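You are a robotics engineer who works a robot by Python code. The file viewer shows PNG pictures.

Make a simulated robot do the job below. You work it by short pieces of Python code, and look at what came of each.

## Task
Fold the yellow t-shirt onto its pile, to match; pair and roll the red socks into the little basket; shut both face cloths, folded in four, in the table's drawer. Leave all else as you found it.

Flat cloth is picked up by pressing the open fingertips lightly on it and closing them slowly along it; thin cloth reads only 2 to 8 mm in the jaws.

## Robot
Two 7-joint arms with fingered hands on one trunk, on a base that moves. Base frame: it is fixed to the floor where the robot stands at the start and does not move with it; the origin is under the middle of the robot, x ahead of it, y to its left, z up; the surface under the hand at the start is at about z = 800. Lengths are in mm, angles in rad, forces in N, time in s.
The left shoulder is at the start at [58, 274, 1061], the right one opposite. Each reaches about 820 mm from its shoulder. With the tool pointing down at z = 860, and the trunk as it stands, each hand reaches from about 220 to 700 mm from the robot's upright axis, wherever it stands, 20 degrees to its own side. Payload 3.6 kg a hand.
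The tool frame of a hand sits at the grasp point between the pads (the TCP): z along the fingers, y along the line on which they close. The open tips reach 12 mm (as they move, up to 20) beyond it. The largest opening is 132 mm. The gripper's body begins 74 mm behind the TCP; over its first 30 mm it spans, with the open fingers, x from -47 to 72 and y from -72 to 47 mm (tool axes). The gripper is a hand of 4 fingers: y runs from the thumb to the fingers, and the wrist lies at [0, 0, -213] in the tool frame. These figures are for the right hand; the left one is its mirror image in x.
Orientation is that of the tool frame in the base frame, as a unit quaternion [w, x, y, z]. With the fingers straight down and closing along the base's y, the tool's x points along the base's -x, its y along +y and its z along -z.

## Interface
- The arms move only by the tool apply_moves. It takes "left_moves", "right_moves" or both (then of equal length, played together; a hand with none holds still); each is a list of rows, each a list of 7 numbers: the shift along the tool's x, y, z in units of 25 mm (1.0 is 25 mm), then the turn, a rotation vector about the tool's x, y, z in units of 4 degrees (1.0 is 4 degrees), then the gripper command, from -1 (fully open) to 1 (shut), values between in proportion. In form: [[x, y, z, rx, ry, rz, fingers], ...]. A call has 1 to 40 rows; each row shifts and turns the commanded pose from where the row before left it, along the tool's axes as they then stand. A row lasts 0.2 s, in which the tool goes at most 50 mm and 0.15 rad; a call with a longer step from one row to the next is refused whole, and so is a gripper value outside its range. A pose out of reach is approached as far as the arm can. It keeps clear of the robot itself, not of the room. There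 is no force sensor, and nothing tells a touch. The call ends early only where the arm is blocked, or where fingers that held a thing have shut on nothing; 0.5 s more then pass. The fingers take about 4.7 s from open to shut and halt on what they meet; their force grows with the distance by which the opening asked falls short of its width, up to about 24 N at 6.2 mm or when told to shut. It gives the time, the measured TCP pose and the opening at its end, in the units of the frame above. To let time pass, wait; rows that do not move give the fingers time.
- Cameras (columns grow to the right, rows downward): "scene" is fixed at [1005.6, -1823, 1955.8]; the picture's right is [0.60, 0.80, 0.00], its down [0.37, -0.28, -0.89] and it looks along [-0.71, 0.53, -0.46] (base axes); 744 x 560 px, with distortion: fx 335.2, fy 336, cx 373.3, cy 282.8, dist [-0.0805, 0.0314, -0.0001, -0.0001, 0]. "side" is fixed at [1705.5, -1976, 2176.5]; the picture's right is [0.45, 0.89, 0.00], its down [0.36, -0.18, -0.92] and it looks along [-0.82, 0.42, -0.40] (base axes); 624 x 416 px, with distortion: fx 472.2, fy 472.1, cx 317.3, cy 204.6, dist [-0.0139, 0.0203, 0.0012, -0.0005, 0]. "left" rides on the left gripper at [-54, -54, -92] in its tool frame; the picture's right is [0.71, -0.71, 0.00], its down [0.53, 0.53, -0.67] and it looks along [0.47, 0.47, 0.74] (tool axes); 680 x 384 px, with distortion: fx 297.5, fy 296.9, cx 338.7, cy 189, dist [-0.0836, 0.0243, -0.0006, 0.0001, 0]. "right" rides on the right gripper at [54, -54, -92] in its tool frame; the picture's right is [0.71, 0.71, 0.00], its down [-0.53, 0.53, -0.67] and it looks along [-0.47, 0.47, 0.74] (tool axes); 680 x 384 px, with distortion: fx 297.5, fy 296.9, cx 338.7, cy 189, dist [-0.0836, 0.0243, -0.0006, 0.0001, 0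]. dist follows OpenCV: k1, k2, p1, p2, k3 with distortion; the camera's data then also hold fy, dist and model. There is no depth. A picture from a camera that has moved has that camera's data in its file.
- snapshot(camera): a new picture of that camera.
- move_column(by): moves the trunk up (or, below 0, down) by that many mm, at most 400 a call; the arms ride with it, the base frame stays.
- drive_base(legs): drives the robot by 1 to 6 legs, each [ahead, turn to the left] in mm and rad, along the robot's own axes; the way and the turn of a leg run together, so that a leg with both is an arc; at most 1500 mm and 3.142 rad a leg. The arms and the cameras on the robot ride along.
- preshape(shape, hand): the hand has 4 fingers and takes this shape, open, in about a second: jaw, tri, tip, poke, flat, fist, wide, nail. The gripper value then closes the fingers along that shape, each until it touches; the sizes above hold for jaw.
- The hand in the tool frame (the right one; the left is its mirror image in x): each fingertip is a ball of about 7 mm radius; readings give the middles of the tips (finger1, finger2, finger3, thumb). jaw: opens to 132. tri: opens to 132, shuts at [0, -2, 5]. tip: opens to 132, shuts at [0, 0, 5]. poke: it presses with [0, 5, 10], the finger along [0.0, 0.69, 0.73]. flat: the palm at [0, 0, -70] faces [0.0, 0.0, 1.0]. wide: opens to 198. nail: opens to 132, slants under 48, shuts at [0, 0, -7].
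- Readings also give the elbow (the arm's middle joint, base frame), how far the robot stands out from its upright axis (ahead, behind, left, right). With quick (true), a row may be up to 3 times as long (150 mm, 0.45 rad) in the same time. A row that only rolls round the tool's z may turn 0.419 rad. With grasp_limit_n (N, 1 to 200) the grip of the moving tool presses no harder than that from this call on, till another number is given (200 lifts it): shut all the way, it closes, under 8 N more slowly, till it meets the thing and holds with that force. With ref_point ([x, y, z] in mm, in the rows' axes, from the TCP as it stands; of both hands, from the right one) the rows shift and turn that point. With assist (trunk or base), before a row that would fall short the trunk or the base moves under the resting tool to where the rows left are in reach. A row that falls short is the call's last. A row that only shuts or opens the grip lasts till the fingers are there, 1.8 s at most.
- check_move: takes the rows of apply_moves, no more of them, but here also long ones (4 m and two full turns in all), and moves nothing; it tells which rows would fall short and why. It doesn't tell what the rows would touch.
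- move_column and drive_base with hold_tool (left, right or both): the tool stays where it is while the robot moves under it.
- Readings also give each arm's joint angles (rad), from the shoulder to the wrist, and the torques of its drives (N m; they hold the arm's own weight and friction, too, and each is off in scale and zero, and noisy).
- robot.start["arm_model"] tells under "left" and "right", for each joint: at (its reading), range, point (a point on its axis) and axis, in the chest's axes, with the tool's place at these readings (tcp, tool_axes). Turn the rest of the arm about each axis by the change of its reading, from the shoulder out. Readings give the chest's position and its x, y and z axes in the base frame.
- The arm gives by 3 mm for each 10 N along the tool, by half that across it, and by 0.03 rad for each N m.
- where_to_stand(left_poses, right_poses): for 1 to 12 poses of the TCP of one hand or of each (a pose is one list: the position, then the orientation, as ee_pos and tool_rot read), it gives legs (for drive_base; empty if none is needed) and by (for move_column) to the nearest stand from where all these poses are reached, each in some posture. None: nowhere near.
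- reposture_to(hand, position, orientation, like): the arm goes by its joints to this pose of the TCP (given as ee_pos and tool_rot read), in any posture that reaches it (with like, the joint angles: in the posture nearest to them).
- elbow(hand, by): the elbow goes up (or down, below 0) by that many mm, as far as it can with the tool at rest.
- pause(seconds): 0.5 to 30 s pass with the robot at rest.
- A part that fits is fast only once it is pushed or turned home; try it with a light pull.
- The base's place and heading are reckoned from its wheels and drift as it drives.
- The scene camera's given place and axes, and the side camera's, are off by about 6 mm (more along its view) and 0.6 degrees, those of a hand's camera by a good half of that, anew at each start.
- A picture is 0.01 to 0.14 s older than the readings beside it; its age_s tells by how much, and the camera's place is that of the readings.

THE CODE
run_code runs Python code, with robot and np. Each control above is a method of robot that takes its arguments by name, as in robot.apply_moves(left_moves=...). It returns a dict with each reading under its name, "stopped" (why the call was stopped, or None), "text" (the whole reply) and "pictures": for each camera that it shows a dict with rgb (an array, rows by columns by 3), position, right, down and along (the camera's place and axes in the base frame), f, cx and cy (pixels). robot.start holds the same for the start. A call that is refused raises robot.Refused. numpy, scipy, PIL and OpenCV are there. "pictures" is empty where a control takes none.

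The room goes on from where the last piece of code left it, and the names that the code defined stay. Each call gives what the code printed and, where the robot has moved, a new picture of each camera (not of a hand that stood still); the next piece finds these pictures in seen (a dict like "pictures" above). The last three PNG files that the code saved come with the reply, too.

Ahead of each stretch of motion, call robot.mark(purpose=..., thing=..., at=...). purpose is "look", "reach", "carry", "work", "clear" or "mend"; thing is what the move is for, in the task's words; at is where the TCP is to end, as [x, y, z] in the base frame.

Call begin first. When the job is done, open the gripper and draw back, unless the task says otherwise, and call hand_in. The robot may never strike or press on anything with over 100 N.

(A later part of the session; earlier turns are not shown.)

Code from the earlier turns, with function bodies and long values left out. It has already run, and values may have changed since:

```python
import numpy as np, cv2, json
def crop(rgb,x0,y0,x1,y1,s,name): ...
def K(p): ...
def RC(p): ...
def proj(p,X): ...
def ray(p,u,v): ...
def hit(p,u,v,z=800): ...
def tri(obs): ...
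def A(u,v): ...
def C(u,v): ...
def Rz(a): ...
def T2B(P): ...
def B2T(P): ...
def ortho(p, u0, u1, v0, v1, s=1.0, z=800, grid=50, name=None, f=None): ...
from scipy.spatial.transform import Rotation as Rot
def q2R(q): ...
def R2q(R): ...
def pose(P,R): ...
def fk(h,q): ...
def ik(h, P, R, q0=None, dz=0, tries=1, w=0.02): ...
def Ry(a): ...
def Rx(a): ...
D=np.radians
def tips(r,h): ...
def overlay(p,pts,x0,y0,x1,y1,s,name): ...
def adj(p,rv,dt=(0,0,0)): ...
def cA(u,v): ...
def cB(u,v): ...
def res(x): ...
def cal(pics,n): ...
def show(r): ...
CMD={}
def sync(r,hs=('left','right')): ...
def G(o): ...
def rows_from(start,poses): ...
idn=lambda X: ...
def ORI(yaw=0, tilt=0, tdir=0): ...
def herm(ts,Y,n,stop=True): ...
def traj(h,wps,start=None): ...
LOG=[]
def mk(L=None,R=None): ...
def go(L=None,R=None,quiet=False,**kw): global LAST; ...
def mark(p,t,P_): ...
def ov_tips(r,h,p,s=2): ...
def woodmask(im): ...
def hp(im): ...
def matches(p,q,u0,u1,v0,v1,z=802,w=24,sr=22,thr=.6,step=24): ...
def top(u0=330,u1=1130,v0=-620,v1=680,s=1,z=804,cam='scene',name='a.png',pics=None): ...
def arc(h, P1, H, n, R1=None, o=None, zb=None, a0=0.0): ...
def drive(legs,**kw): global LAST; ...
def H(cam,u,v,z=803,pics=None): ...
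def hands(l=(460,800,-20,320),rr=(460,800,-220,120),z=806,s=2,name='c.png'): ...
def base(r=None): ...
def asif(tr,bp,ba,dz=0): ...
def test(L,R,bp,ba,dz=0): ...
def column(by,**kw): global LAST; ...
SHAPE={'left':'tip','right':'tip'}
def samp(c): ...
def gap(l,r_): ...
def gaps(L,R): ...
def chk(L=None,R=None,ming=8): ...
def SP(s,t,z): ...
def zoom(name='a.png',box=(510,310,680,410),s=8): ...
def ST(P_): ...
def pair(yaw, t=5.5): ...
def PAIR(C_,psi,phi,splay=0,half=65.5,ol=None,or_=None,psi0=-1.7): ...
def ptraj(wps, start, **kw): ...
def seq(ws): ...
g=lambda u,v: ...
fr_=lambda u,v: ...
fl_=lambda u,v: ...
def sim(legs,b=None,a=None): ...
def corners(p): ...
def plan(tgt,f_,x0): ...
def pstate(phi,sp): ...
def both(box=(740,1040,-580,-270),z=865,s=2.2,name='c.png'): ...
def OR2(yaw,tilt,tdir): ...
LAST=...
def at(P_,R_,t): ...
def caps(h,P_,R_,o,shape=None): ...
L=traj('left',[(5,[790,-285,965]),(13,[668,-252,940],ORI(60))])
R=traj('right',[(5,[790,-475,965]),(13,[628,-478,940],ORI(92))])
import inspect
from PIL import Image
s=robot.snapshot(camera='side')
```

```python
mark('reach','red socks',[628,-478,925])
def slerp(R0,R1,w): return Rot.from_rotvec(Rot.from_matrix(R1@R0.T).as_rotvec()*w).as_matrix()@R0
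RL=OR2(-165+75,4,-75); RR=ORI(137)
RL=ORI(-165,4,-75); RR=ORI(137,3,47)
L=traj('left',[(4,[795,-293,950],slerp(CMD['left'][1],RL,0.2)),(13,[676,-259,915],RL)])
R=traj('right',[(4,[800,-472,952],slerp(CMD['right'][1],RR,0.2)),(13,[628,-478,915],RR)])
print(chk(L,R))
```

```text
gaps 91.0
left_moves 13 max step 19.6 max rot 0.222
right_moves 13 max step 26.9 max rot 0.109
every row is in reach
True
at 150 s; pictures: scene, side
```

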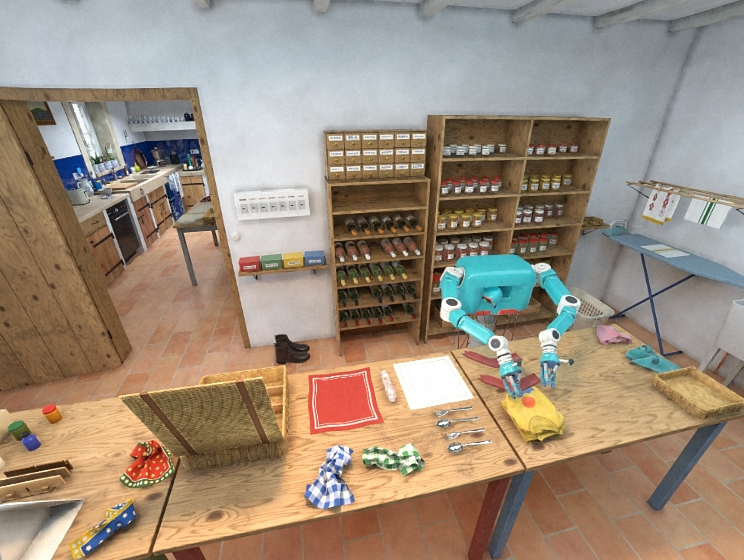

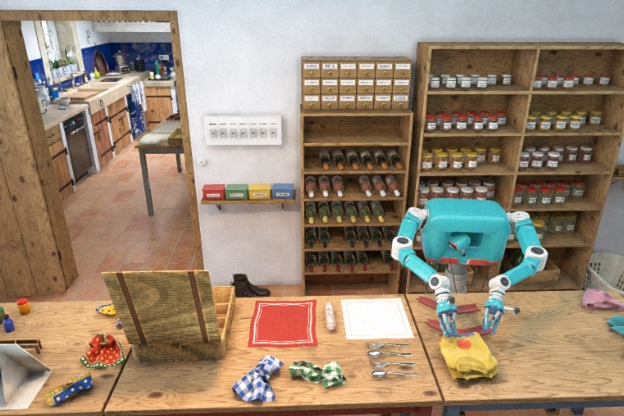

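```python
for y in (-165,-120,-75,-30,15):
    print(y,np.degrees(Rot.from_matrix(ORI(y)@CMD['left'][1].T).magnitude()).round(0))
am=robot.start['arm_model']
for h in am: print(h,[ (j['range']) for j in am[h]['joints']] if 'joints' in am[h] else am[h])
```

```text
-165 103.0
-120 140.0
-75 178.0
-30 143.0
15 106.0
left {'at': [2.07764, 0.4873, -1.36014, 1.42209, -1.11649, 1.60378, -0.18815], 'range': [[-1.15192, 2.96706], [-0.40143, 2.56563], [-2.56563, 2.56563], [0.03491, 2.51327], [-2.86234, 2.86234], [-2.00713, 2.00713], [-3.00197, 3.00197]], 'point': [[19.0, 214.6, 1.4], [36.6, 273.8, 30.0], [116.9, 277.3, 77.8], [306.1, 256.3, 188.8], [347.6, 171.2, 208.4], [383.7, -21.1, 218.4], [388.2, -21.2, 163.6]], 'axis': [[0.0002, -0.9554, -0.2955], [-0.4861, -0.2583, 0.8348], [-0.8586, -0.0369, -0.5114], [0.5095, 0.0507, -0.859], [-0.1842, 0.9816, -0.0513], [0.9789, 0.1879, 0.0808], [-0.0828, 0.0029, 0.9966]], 'slides': [False, False, False, False, False, False, False], 'tcp': [401.3, -21.7, 6.3], 'tool_axes': [[-0.9966, -0.0008, -0.0828], [-0.0006, 1.0, -0.003], [0.0828, -0.0029, -0.9966]]}
right {'at': [0.56322, 1.62089, -0.12863, 2.34625, -1.29469, 1.74131, 2.51624], 'range': [[-1.15192, 2.96706], [-0.40143, 2.56563], [-2.56563, 2.56563], [0.03491, 2.51327], [-2.86234, 2.86234], [-2.00713, 2.00713], [-3.00197, 3.00197]], 'point': [[19.0, -214.5, 1.5], [29.8, -281.6, 4.4], [42.1, -374.1, 12.5], [97.3, -585.2, 43.1], [169.5, -528.6, 73.5], [278.0, -371.4, 117.1], [283.2, -371.5, 62.3]], 'axis': [[-0.0002, -0.9553, 0.2956], [-0.8451, -0.1578, -0.5108], [0.132, -0.9875, 0.0867], [-0.4053, 0.0261, 0.9138], [0.5536, 0.8025, 0.2226], [-0.8105, 0.5806, -0.0777], [0.0949, -0.0008, -0.9955]], 'slides': [False, False, False, False, False, False, False], 'tcp': [298.2, -371.6, -94.9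], 'tool_axes': [[-0.9955, -0.0059, -0.0949], [-0.0058, 1.0, -0.0014], [0.0949, -0.0008, -0.9955]]}
at 150 s; pictures: none, as the robot has not moved
```

```python
RL=ORI(15,4,-75); RR=ORI(137,3,47)
def blend(h,wps,R1,o=None,ease=0.25):
    t=traj(h,wps);n=len(t);R0=CMD[h][1];out=[]
    for i,(p,_,oo) in enumerate(t):
        s=(i+1)/n;w=(1-ease)*s+ease*(3*s*s-2*s**3)
        out.append((p,slerp(R0,R1,w),oo))
    return out
L=blend('left',[(4,[795,-293,952]),(15,[676,-259,915])],RL)
R=blend('right',[(4,[800,-472,954]),(15,[628,-478,915])],RR)
if chk(L,R):
    r=go(L,R)
    for h in ('left','right'):
        r=robot.preshape(shape='tip',hand=h);SHAPE[h]='tip';CMD[h][2]=132
    LAST=r
    print(r['text'][:900])
    P_=hands((400,780,-440,-160),(380,760,-580,-300),z=810,s=2)
    top(380,800,-580,-140,2,808,name='a.png')
```

```text
gaps 92.0
left_moves 15 max step 16.1 max rot 0.136
right_moves 15 max step 22.1 max rot 0.068
every row is in reach
left at [ 676.2 -258.5  914.8] err [ 0.2  0.5 -0.2] [-0.004  0.004 -0.001] open 0.0 tips [[-19.6, 0.3, 13.6], [0.1, 25.4, 11.7], [17.8, -0.2, 13.1], [-0.2, 21.1, -6.6]] q [ 1.71  0.23 -1.33  0.67 -1.46  1.51 -0.39]
right at [ 628.4 -478.1  914.8] err [ 0.4 -0.1 -0.2] [ 0.003 -0.006  0.004] open 126.0 tips [[18.4, 0.0, 12.1], [0.0, 24.1, 13.0], [-18.4, -0.2, 10.6], [0.6, 20.2, -5.4]] q [ 1.53  0.81 -1.27  1.28 -1.5   1.52 -0.18]
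time: 155.5
left_ee_pos: [514.2, -509.7, 914.8]
left_tool_rot: [-0.005, 0.077, 0.996, -0.036]
left_opening: 130.8
left_shape: tip
left_fingertips: [[-90.5, 0.6, -4.1], [-0.1, 71.7, 4.8], [92.2, 0.1, -6.2], [0.3, -72.3, 5.1]]
left_joint angles: [1.712, 0.229, -1.326, 0.674, -1.456, 1.511, -0.389]
left_joint torques: [16.47, 4.72, 3.56, -0.52, -0.01, -0.14, -0.04]
left_elbow: [421.0, -220.0, 1124.2]
right_ee_pos: [382.0, -691.1, 915.0]
right_tool_rot: [-0.024, 0.835, -0.549, 0.016]
right_opening: 131.9
right_shape: tip
right_fingertips: [[90.4, 0.1, -5.5], [0.0, 72.5, 6.9], [-90.7, -0.2, -5.4], [0.0, -68.5, 8.3]]
right_joint angles: [1.532, 0.81, -1.271, 1.279, -1.497, 1.525, -0.18]
right_joint torques: [14.32, 5.34, 5.02, -0.15, -0.09, -0.05, -0.07]
right_elbow: [82.9, -732.1, 1123.8]
trunk travel left (down, up): [-364.0, 312.0]
robot x, y, heading: [1.5, -213.9, -0.554]
stands out: [680
at 155 s; pictures: scene, right, left, side, c.png, a.png
```

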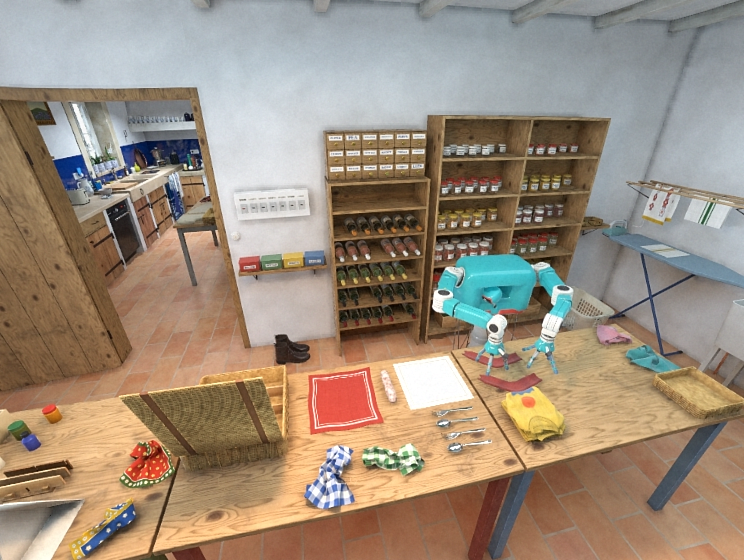

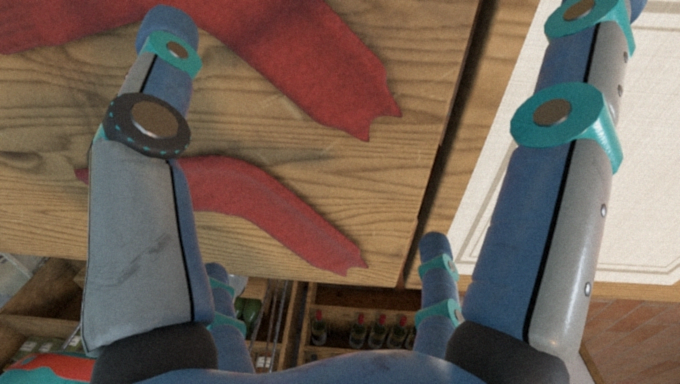

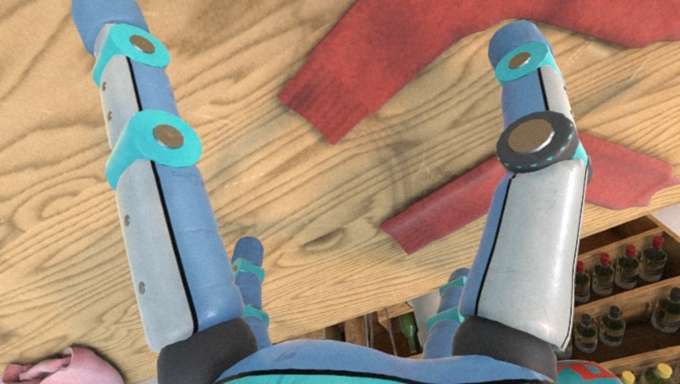

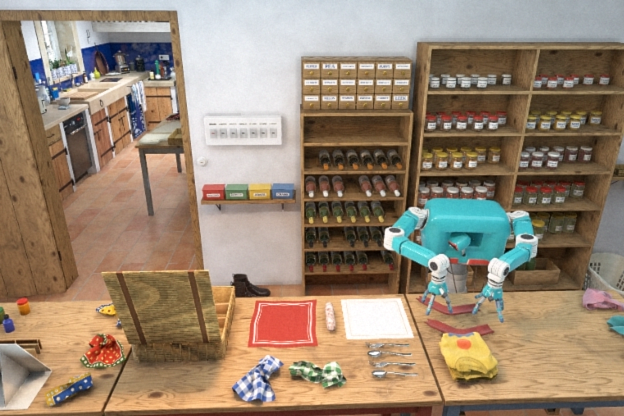

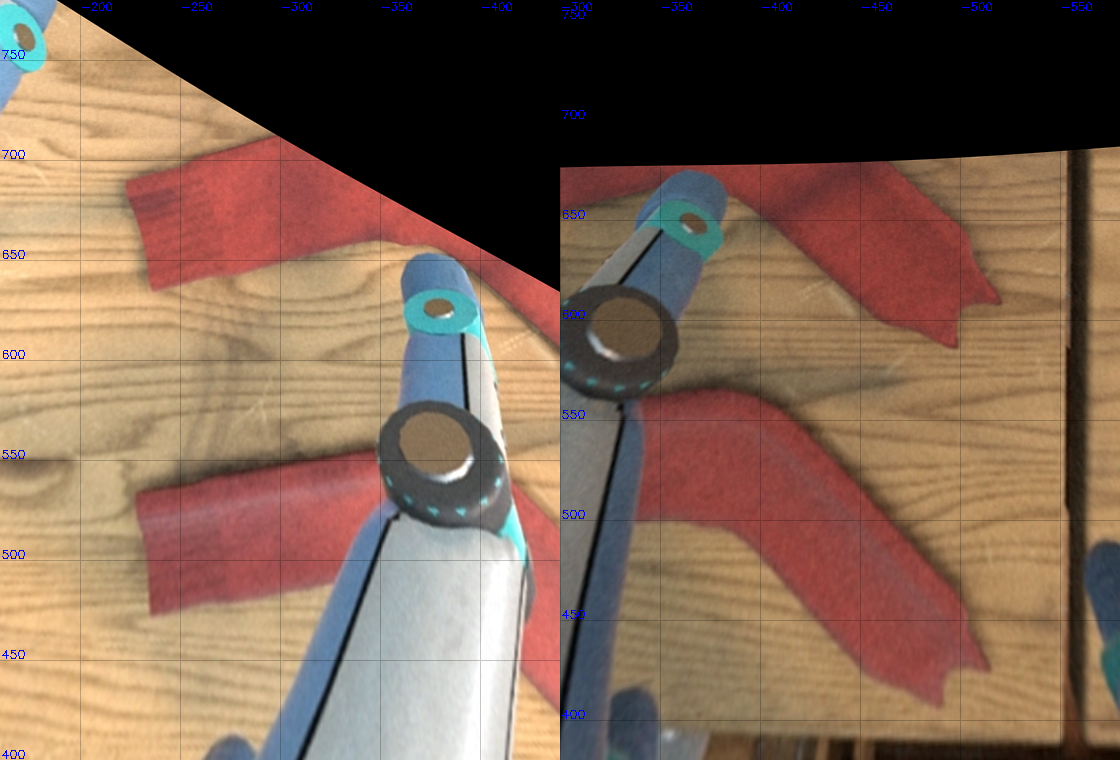

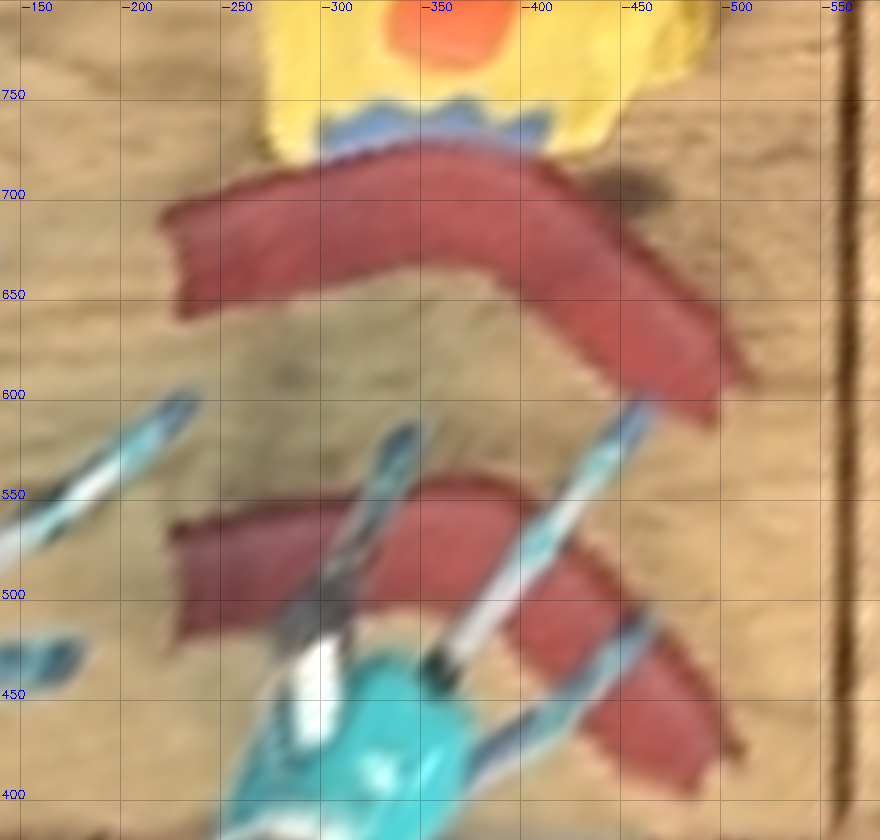

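```python
def dv(a): return np.array([np.cos(D(a)),np.sin(D(a)),0.])
gl=np.array([663,-229,812.])+33*dv(-75); gr=np.array([605,-502,812.])+34*dv(47)
mark('reach','red socks',gr)
RL=ORI(15,2,-75); RR=ORI(137,0,47)
L=traj('left',[(12,gl+[0,0,30],RL,45),(16,gl+[0,0,5],RL,33),(18,gl,RL,33)])
R=traj('right',[(12,gr+[0,0,30],RR,45),(16,gr+[0,0,5],RR,33),(18,gr,RR,33)])
if chk(L,R):
    r=go(L,R)
    P_=hands((560,760,-360,-160),(520,720,-580,-380),z=808,s=2.8)
```

```text
gaps 85.0
left_moves 18 max step 8.1 max rot 0.004
right_moves 18 max step 8.1 max rot 0.006
every row is in reach
left at [ 671.8 -261.   812.6] err [ 0.3 -0.1  0.6] [ 0.001 -0.    -0.001] open 31.9 tips [[-94.3, -0.5, -8.0], [-0.1, 21.7, 4.4], [93.9, -0.1, -6.8], [-0.7, -23.0, 4.7]] q [ 1.58  0.1  -1.4   0.54 -1.52  1.39 -0.44]
right at [ 629.  -477.   812.6] err [0.8 0.1 0.6] [-0.001 -0.004  0.005] open 32.2 tips [[94.4, 0.2, -9.3], [0.1, 20.9, 4.9], [-95.3, -0.3, -9.3], [0.0, -22.0, 5.1]] q [ 1.41  0.7  -1.35  1.19 -1.6   1.41 -0.2 ]
at 160 s; pictures: scene, right, left, side, c.png
```

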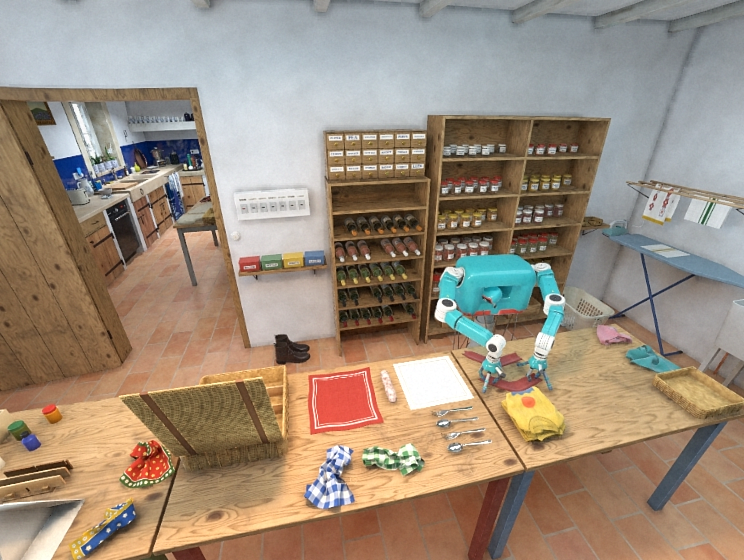

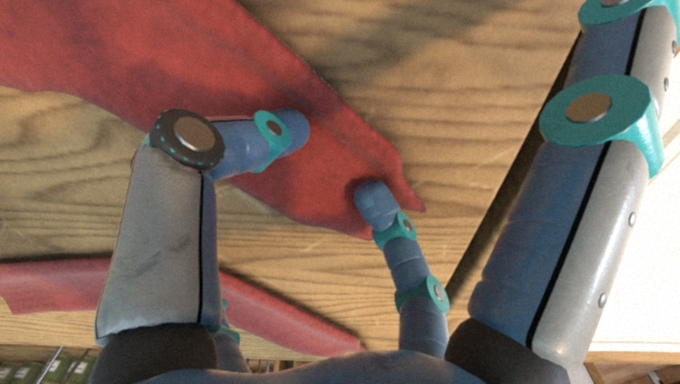

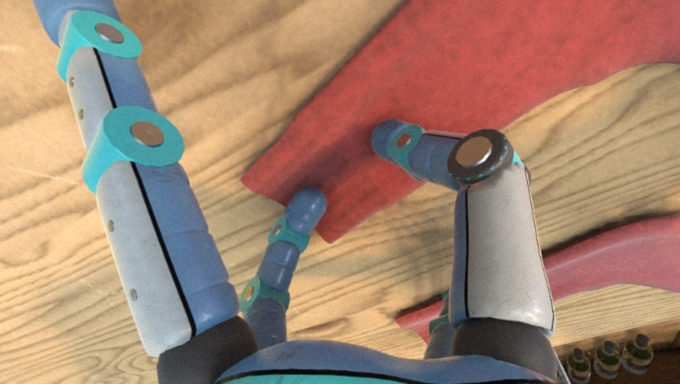

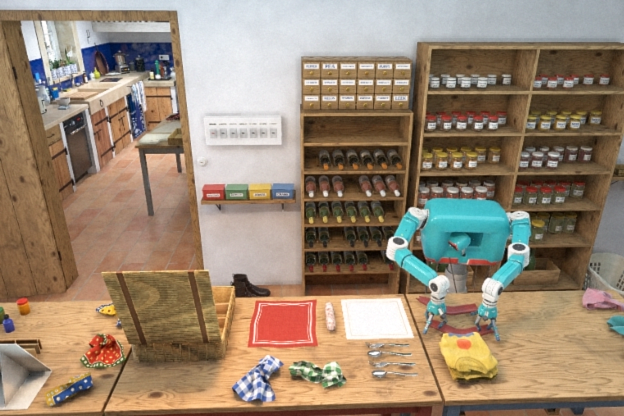

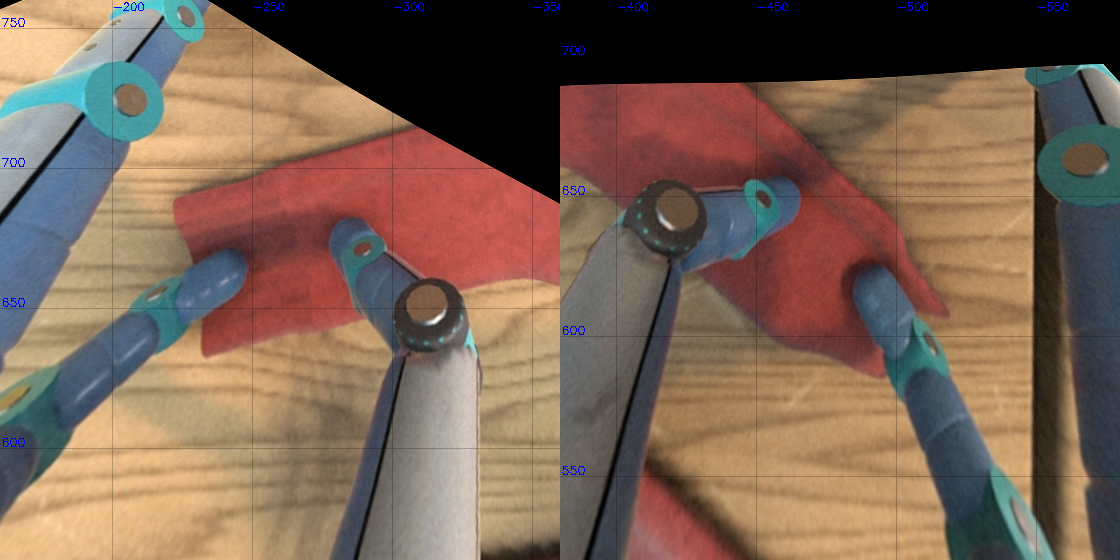

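```python
mark('work','red socks',gr+12*dv(47))
gl2=gl+11*dv(-75);gr2=gr+11*dv(47)
L=traj('left',[(7,gl2,None,0),(9,gl2,None,0)])
R=traj('right',[(7,gr2,None,0),(9,gr2,None,0)])
r=go(L,R,grasp_limit_n=20)
mark('carry','red socks',[457,-463,830])
L=traj('left',[(6,gl2+[-18,-3,75])])
R=traj('right',[(6,gr2+[-18,3,75])])
r=go(L,R)
zoom('a.png',(450,320,590,420),8)
```

```text
left at [ 674.7 -271.4  814. ] err [0.3 0.1 2. ] [0.    0.002 0.001] open 0.0 tips [[-75.3, -0.3, 4.5], [0.0, 3.6, 8.8], [76.6, 0.2, 3.9], [0.2, -3.8, 6.3]] q [ 1.61 -0.04 -1.38  0.26 -1.5   1.4  -0.58]
right at [ 636.2 -469.7  815.3] err [ 0.6 -0.6  3.3] [-0.001 -0.006  0.005] open 0.0 tips [[82.5, 0.3, 1.2], [0.1, 6.2, 8.2], [-81.0, 0.2, 1.8], [-0.1, -1.0, 6.0]] q [ 1.42  0.67 -1.35  1.14 -1.59  1.41 -0.21]
left at [ 656.4 -274.7  886.8] err [-0.  -0.2 -0.2] [ 0.002 -0.002 -0.001] open 0.0 tips [[-89.2, -0.4, -2.7], [0.1, 6.2, 6.2], [89.6, 0.1, -3.5], [0.1, -4.4, 4.8]] q [ 1.69  0.18 -1.36  0.71 -1.48  1.49 -0.32]
right at [ 618.2 -466.2  887.7] err [ 0.5 -0.1  0.7] [0.    0.    0.001] open 0.0 tips [[89.3, 0.2, -2.4], [0.8, 5.1, 7.1], [-88.9, -0.9, -4.2], [-0.6, -4.0, 6.7]] q [ 1.51  0.77 -1.3   1.29 -1.52  1.53 -0.13]
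at 166 s; pictures: scene, right, left, side, a.png
```

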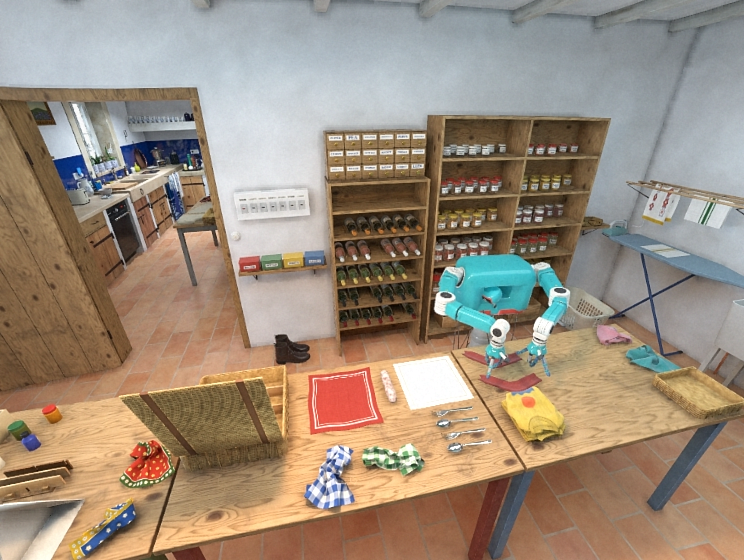

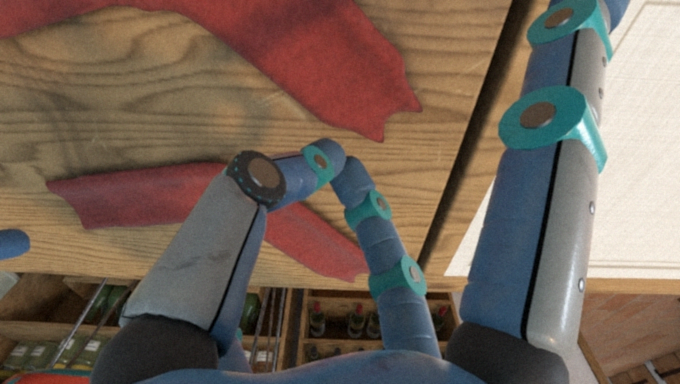

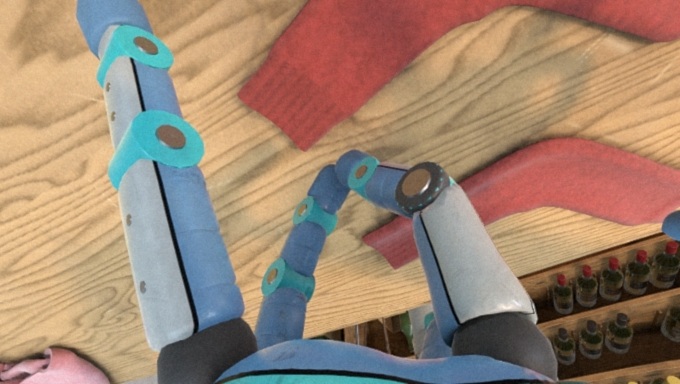

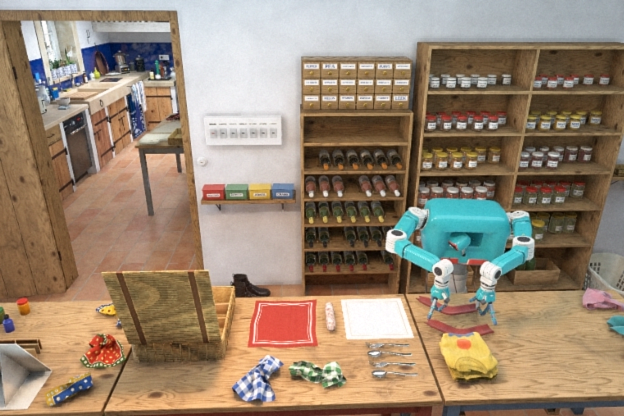

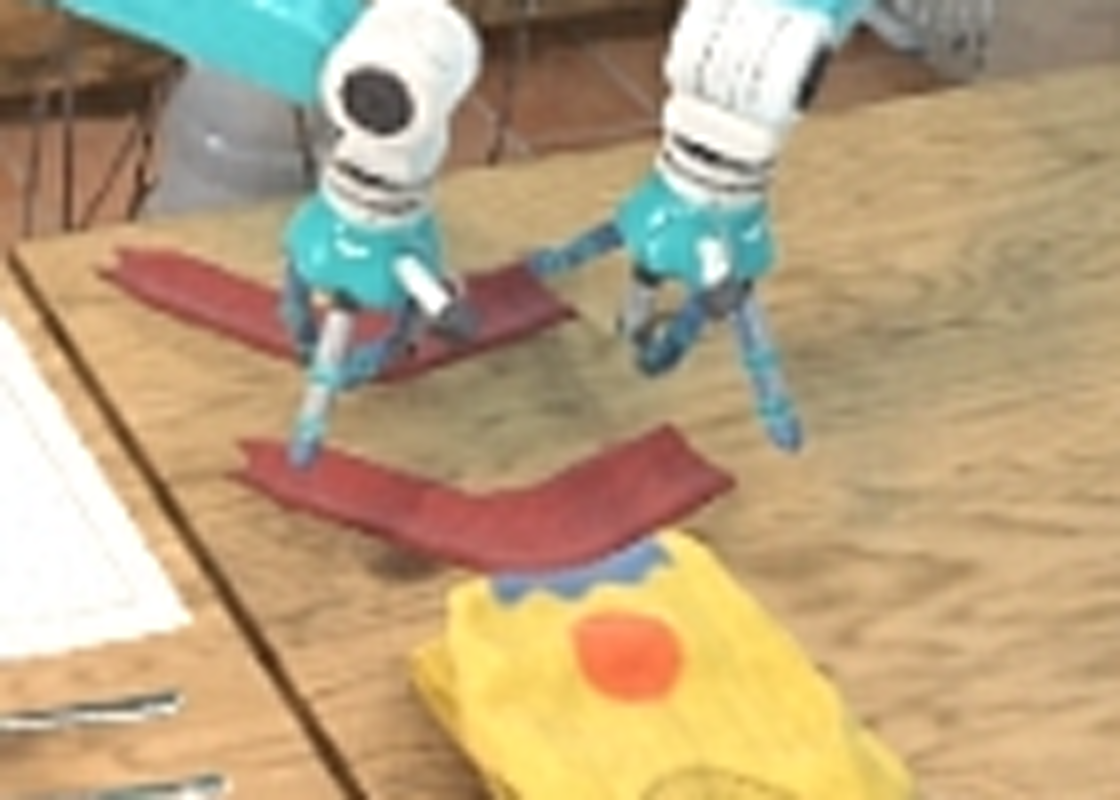

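```python
P_=hands((560,760,-420,-190),(520,720,-560,-350),z=808,s=2.8)
a=np.array(Image.fromarray(P_['right']['rgb'][0:290,0:440]).resize((1320,870),Image.LANCZOS))
a=(255*(a/255.)**0.75).astype(np.uint8);Image.fromarray(a).save('a.png')
a=np.array(Image.fromarray(P_['left']['rgb'][0:290,230:680]).resize((1350,870),Image.LANCZOS))
a=(255*(a/255.)**0.75).astype(np.uint8);Image.fromarray(a).save('b.png')
for r in LOG[-3:]:
    print(r['time'],r['left_joint torques'],r['right_joint torques'])
# earlier successful pinches
for r in LOG:
    if 'left_ee_pos' in r and (r['left_ee_pos'][2]<818 or r['right_ee_pos'][2]<818):
        print(r['time'],[ (B2T(r[h+'_ee_pos']).round(0).tolist(),r[h+'_opening'],r[h+'_fingertips'][1],r[h+'_fingertips'][3]) for h in('left','right') if r[h+'_ee_pos'][2]<818])
```

```text
159.6 [15.54, 3.7, 2.54, -0.58, -0.04, -0.11, -0.03] [14.34, 5.02, 4.59, -0.65, -0.1, 0.16, -0.06]
164.2 [13.78, 3.02, 1.16, -0.28, -0.01, 0.01, -0.03] [12.59, 4.32, 3.46, 0.22, -0.11, -0.13, -0.07]
165.9 [16.11, 4.41, 3.4, -0.93, 0.02, -0.08, -0.07] [14.6, 4.53, 4.76, -0.49, -0.1, 0.12, -0.08]
9.6 [([484.0, 152.0, 817.0], 42.6, [-0.2, 26.7, 4.9], [-0.6, -27.6, 4.6]), ([554.0, -139.0, 816.0], 42.0, [-0.9, 27.9, 4.5], [0.6, -27.2, 5.1])]
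10.3 [([484.0, 152.0, 814.0], 42.8, [-0.2, 26.7, 4.9], [-0.2, -26.7, 4.9]), ([555.0, -139.0, 814.0], 42.3, [-0.9, 27.9, 4.5], [0.3, -27.4, 4.8])]
13.5 [([484.0, 152.0, 812.0], 12.9, [-0.4, 6.9, 1.5], [0.3, -5.5, 2.1]), ([554.0, -129.0, 812.0], 12.3, [-0.3, 6.2, 1.1], [0.1, -4.9, 1.9])]
35.9 [([825.0, 154.0, 810.0], 11.5, [0.4, 4.6, 0.0], [0.4, -5.6, 2.2]), ([743.0, -147.0, 810.0], 14.3, [0.2, 7.3, 1.4], [-0.6, -8.3, 3.2])]
70.7 [([693.0, 217.0, 812.0], 11.8, [-0.3, 6.6, 2.3], [-0.1, -7.9, 3.2]), ([580.0, 234.0, 813.0], 12.6, [-0.4, 5.7, 1.7], [0.4, -8.1, 3.5])]
89.7 [([670.0, -0.0, 817.0], 34.7, [0.4, 24.9, 4.6], [0.3, -22.5, 4.6])]
92.6 [([670.0, 0.0, 816.0], 15.4, [-0.1, 7.8, 1.6], [-0.1, -8.7, 2.3]), ([539.0, 6.0, 817.0], 15.1, [-0.7, 6.5, 2.2], [-0.2, -9.1, 1.9])]
159.6 [([672.0, -261.0, 813.0], 31.9, [-0.1, 21.7, 4.4], [-0.7, -23.0, 4.7]), ([629.0, -477.0, 813.0], 32.2, [0.1, 20.9, 4.9], [0.0, -22.0, 5.1])]
164.2 [([675.0, -271.0, 814.0], 0.0, [0.0, 3.6, 8.8], [0.2, -3.8, 6.3]), ([636.0, -470.0, 815.0], 0.0, [0.1, 6.2, 8.2], [-0.1, -1.0, 6.0])]
at 167 s; pictures: c.png, a.png, b.png
```

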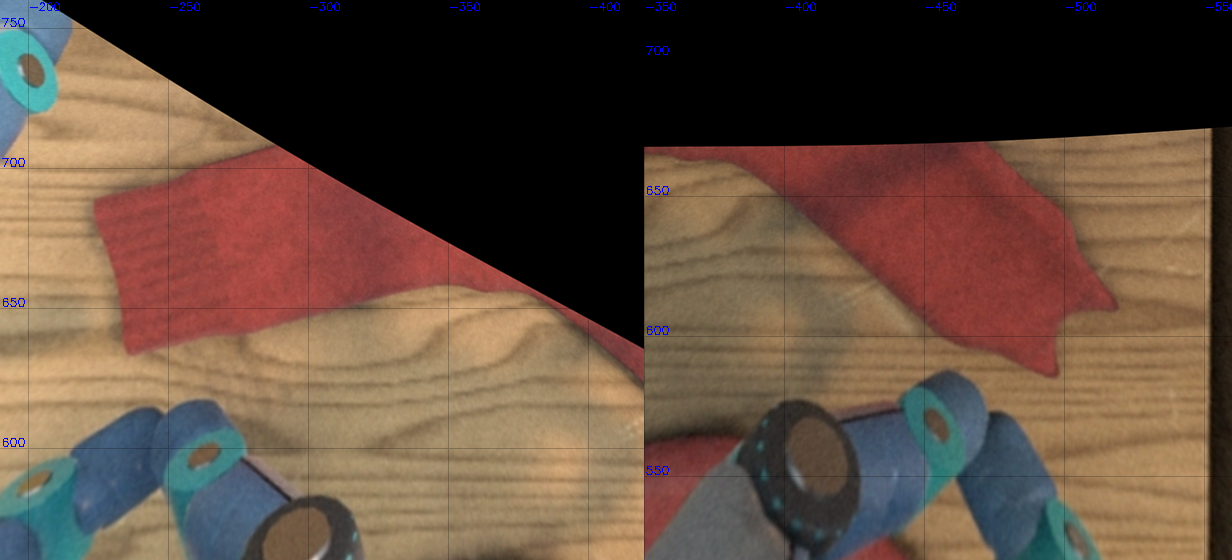

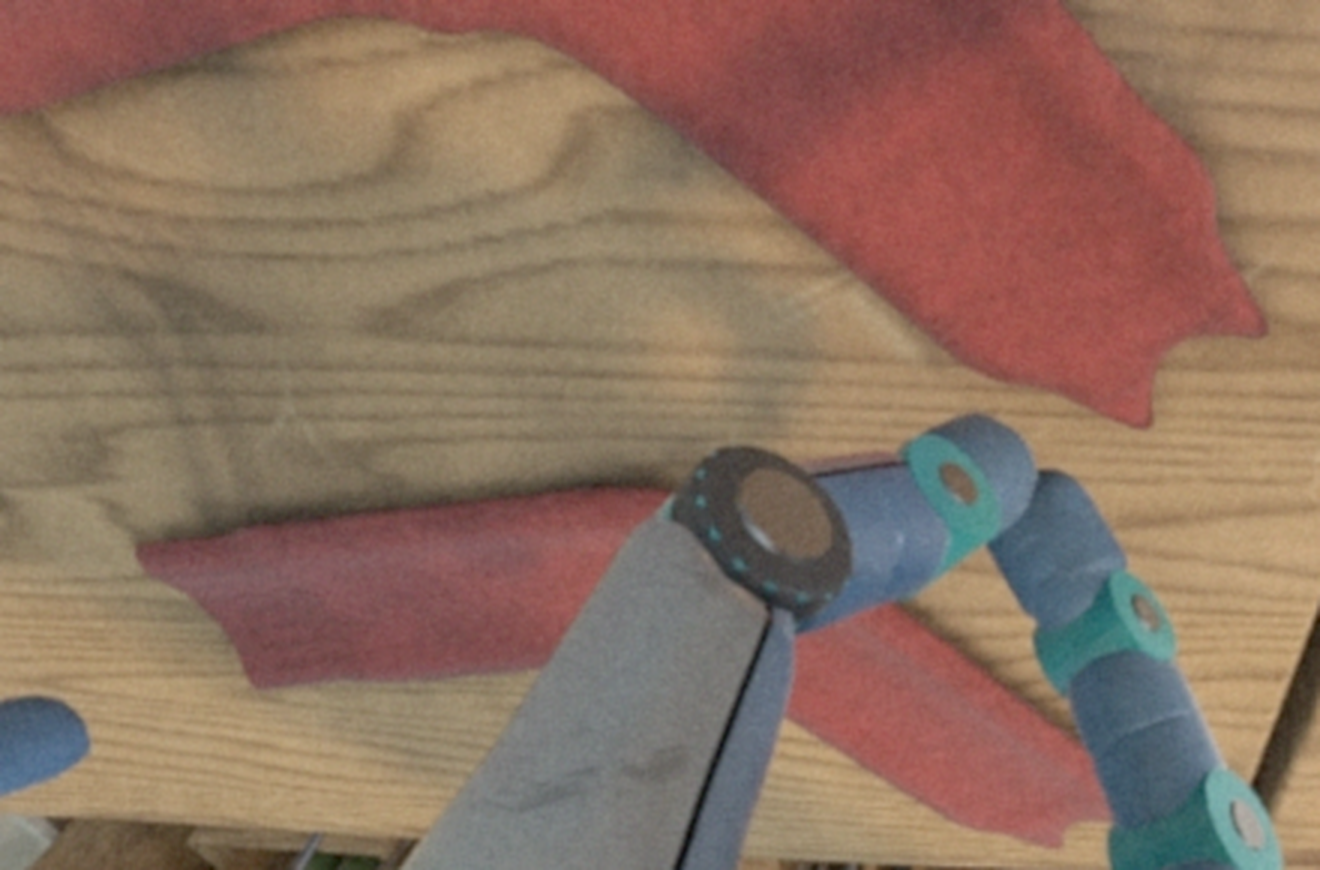

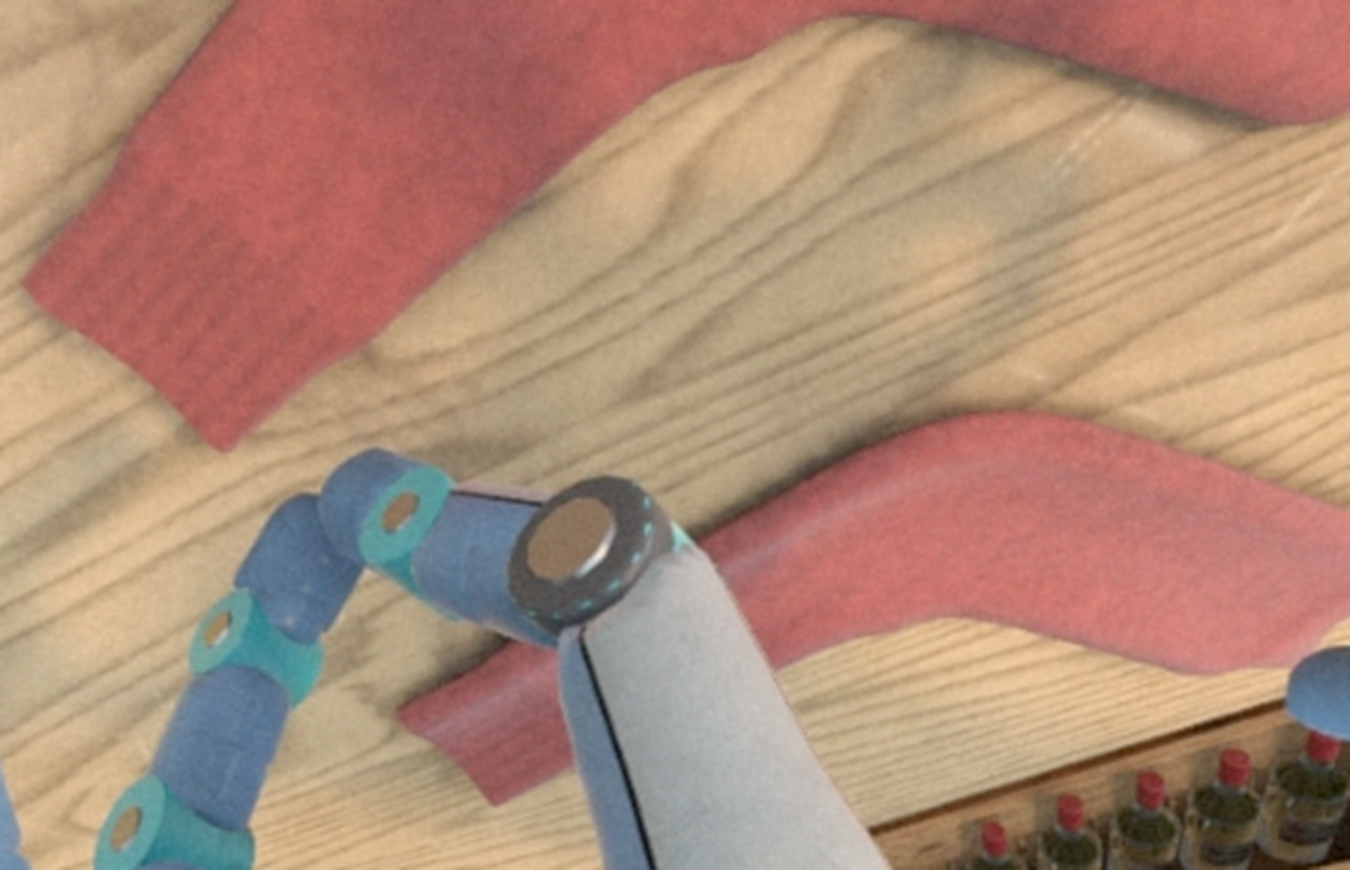

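```python
gl=np.array([663,-229,808.])+41*dv(-75); gr=np.array([605,-502,808.])+41*dv(47)
mark('mend','red socks',gr)
L=traj('left',[(7,gl+[0,0,14],RL,45),(10,gl,RL,45)])
R=traj('right',[(7,gr+[0,0,14],RR,45),(10,gr,RR,45)])
r=go(L,R)
print(r['left_joint torques'],r['right_joint torques'])
```

```text
left at [ 673.4 -267.7  810.6] err [-0.2  0.9  2.6] [0.003 0.    0.001] open 46.5 tips [[-96.4, 0.1, -10.3], [-0.8, 28.3, 3.7], [91.8, -0.6, -4.3], [0.1, -28.4, 5.1]] q [ 1.59  0.01 -1.4   0.35 -1.5   1.4  -0.53]
right at [ 633.4 -472.1  811.7] err [ 0.4 -0.1  3.7] [-0.002  0.     0.004] open 47.6 tips [[93.5, -0.5, -6.8], [-0.9, 28.0, 3.8], [-96.4, -0.5, -9.7], [-0.4, -28.9, 5.0]] q [ 1.41  0.67 -1.35  1.14 -1.59  1.42 -0.22]
[13.65, 3.3, 1.49, -0.26, -0.02, -0.41, -0.01] [11.41, 3.84, 2.94, -0.02, -0.07, -0.22, -0.08]
at 169 s; pictures: scene, right, left, side
```

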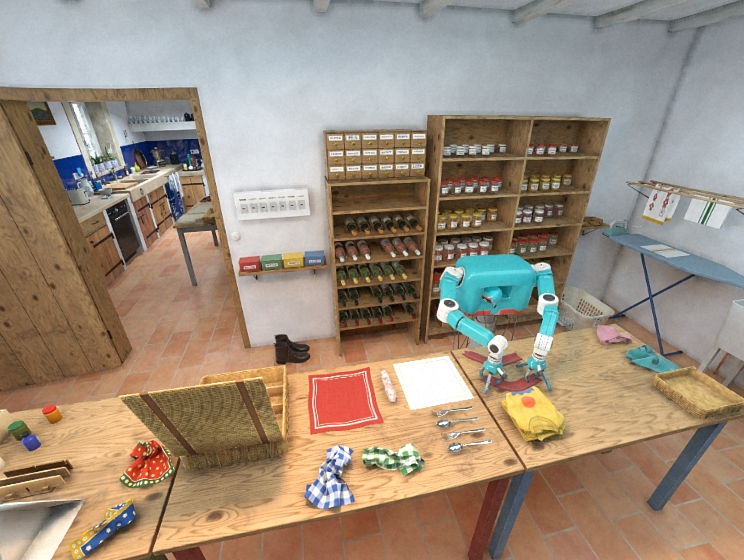

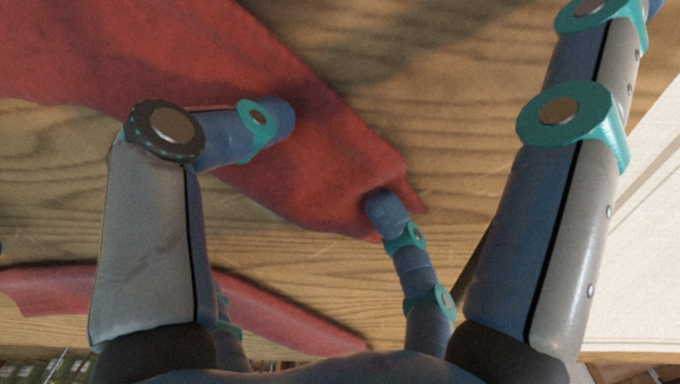

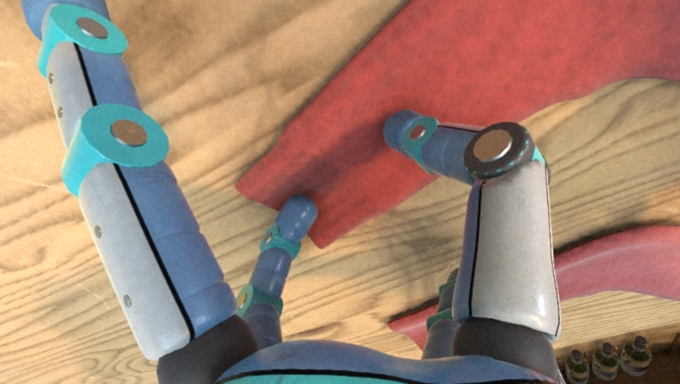

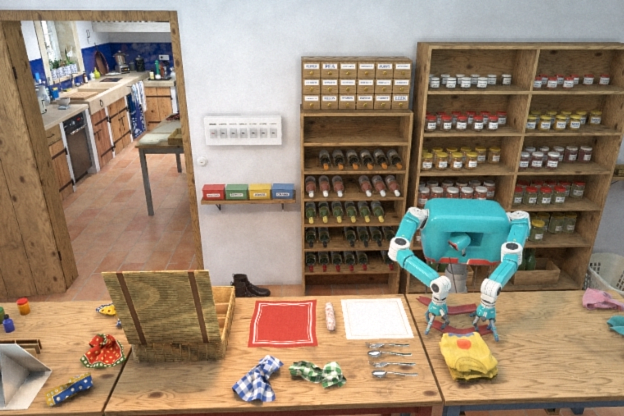

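```python
gl2=gl+12*dv(-75)+[0,0,1];gr2=gr+12*dv(47)+[0,0,1]
mark('work','red socks',gr2)
L=traj('left',[(11,gl2,None,0),(12,gl2,None,0)])
R=traj('right',[(11,gr2,None,0),(12,gr2,None,0)])
r=go(L,R)
```

```text
left at [ 673.6 -273.4  809.9] err [-3.1  6.8  0.9] [-0.002  0.001  0.001] open 7.0 tips [[-75.9, 0.0, 3.7], [0.3, -13.5, -0.3], [76.5, 0.5, 3.2], [0.4, -22.1, 6.3]] q [ 1.61 -0.06 -1.44  0.22 -1.43  1.39 -0.59]
right at [ 641.9 -463.1  810.8] err [0.7 0.2 1.8] [0.    0.    0.005] open 11.2 tips [[81.9, -0.3, 2.4], [0.3, 5.1, 0.8], [-75.7, -0.5, 4.6], [0.1, -8.1, 3.0]] q [ 1.42  0.63 -1.35  1.08 -1.59  1.42 -0.23]
at 173 s; pictures: scene, right, left, side
```

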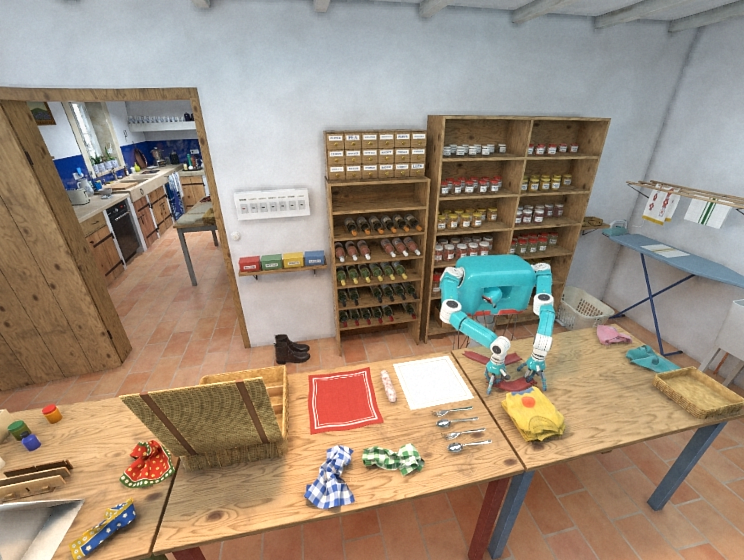

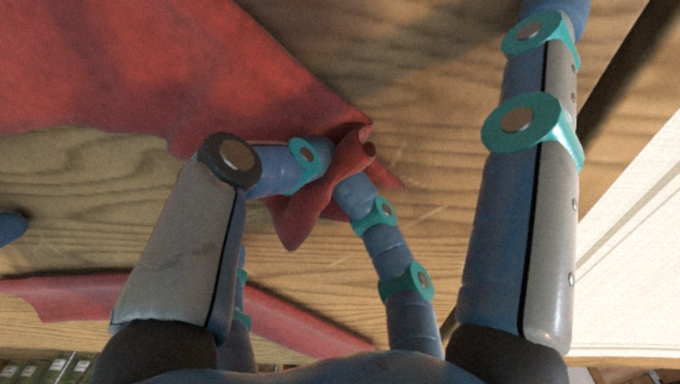

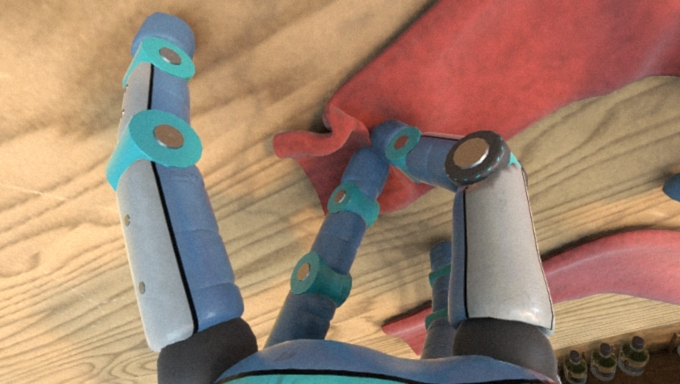

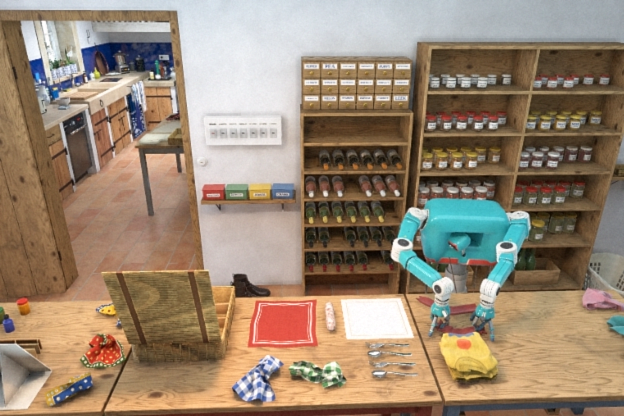

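```python
mark('carry','red socks',[460,-460,830])
L=traj('left',[(6,gl2+[-16,0,55])])
R=traj('right',[(6,gr2+[-16,2,55])])
r=go(L,R)
zoom('a.png',(450,320,590,420),8)
```

```text
left at [ 657.6 -272.4  863.1] err [-3.1  7.8 -0.9] [ 0.001 -0.    -0.001] open 7.0 tips [[-75.5, 0.3, 4.5], [0.3, -13.5, -0.3], [76.5, 0.5, 3.2], [-0.5, -22.9, 6.1]] q [ 1.66  0.17 -1.39  0.7  -1.48  1.45 -0.33]
right at [ 626.3 -461.3  864.2] err [ 1.2 -0.   0.2] [0.    0.002 0.004] open 11.2 tips [[82.1, 0.2, 0.4], [0.3, 5.1, 0.8], [-74.6, 0.0, 3.6], [-0.5, -7.8, 3.1]] q [ 1.48  0.72 -1.32  1.24 -1.55  1.5  -0.15]
at 175 s; pictures: scene, right, left, side, a.png
```

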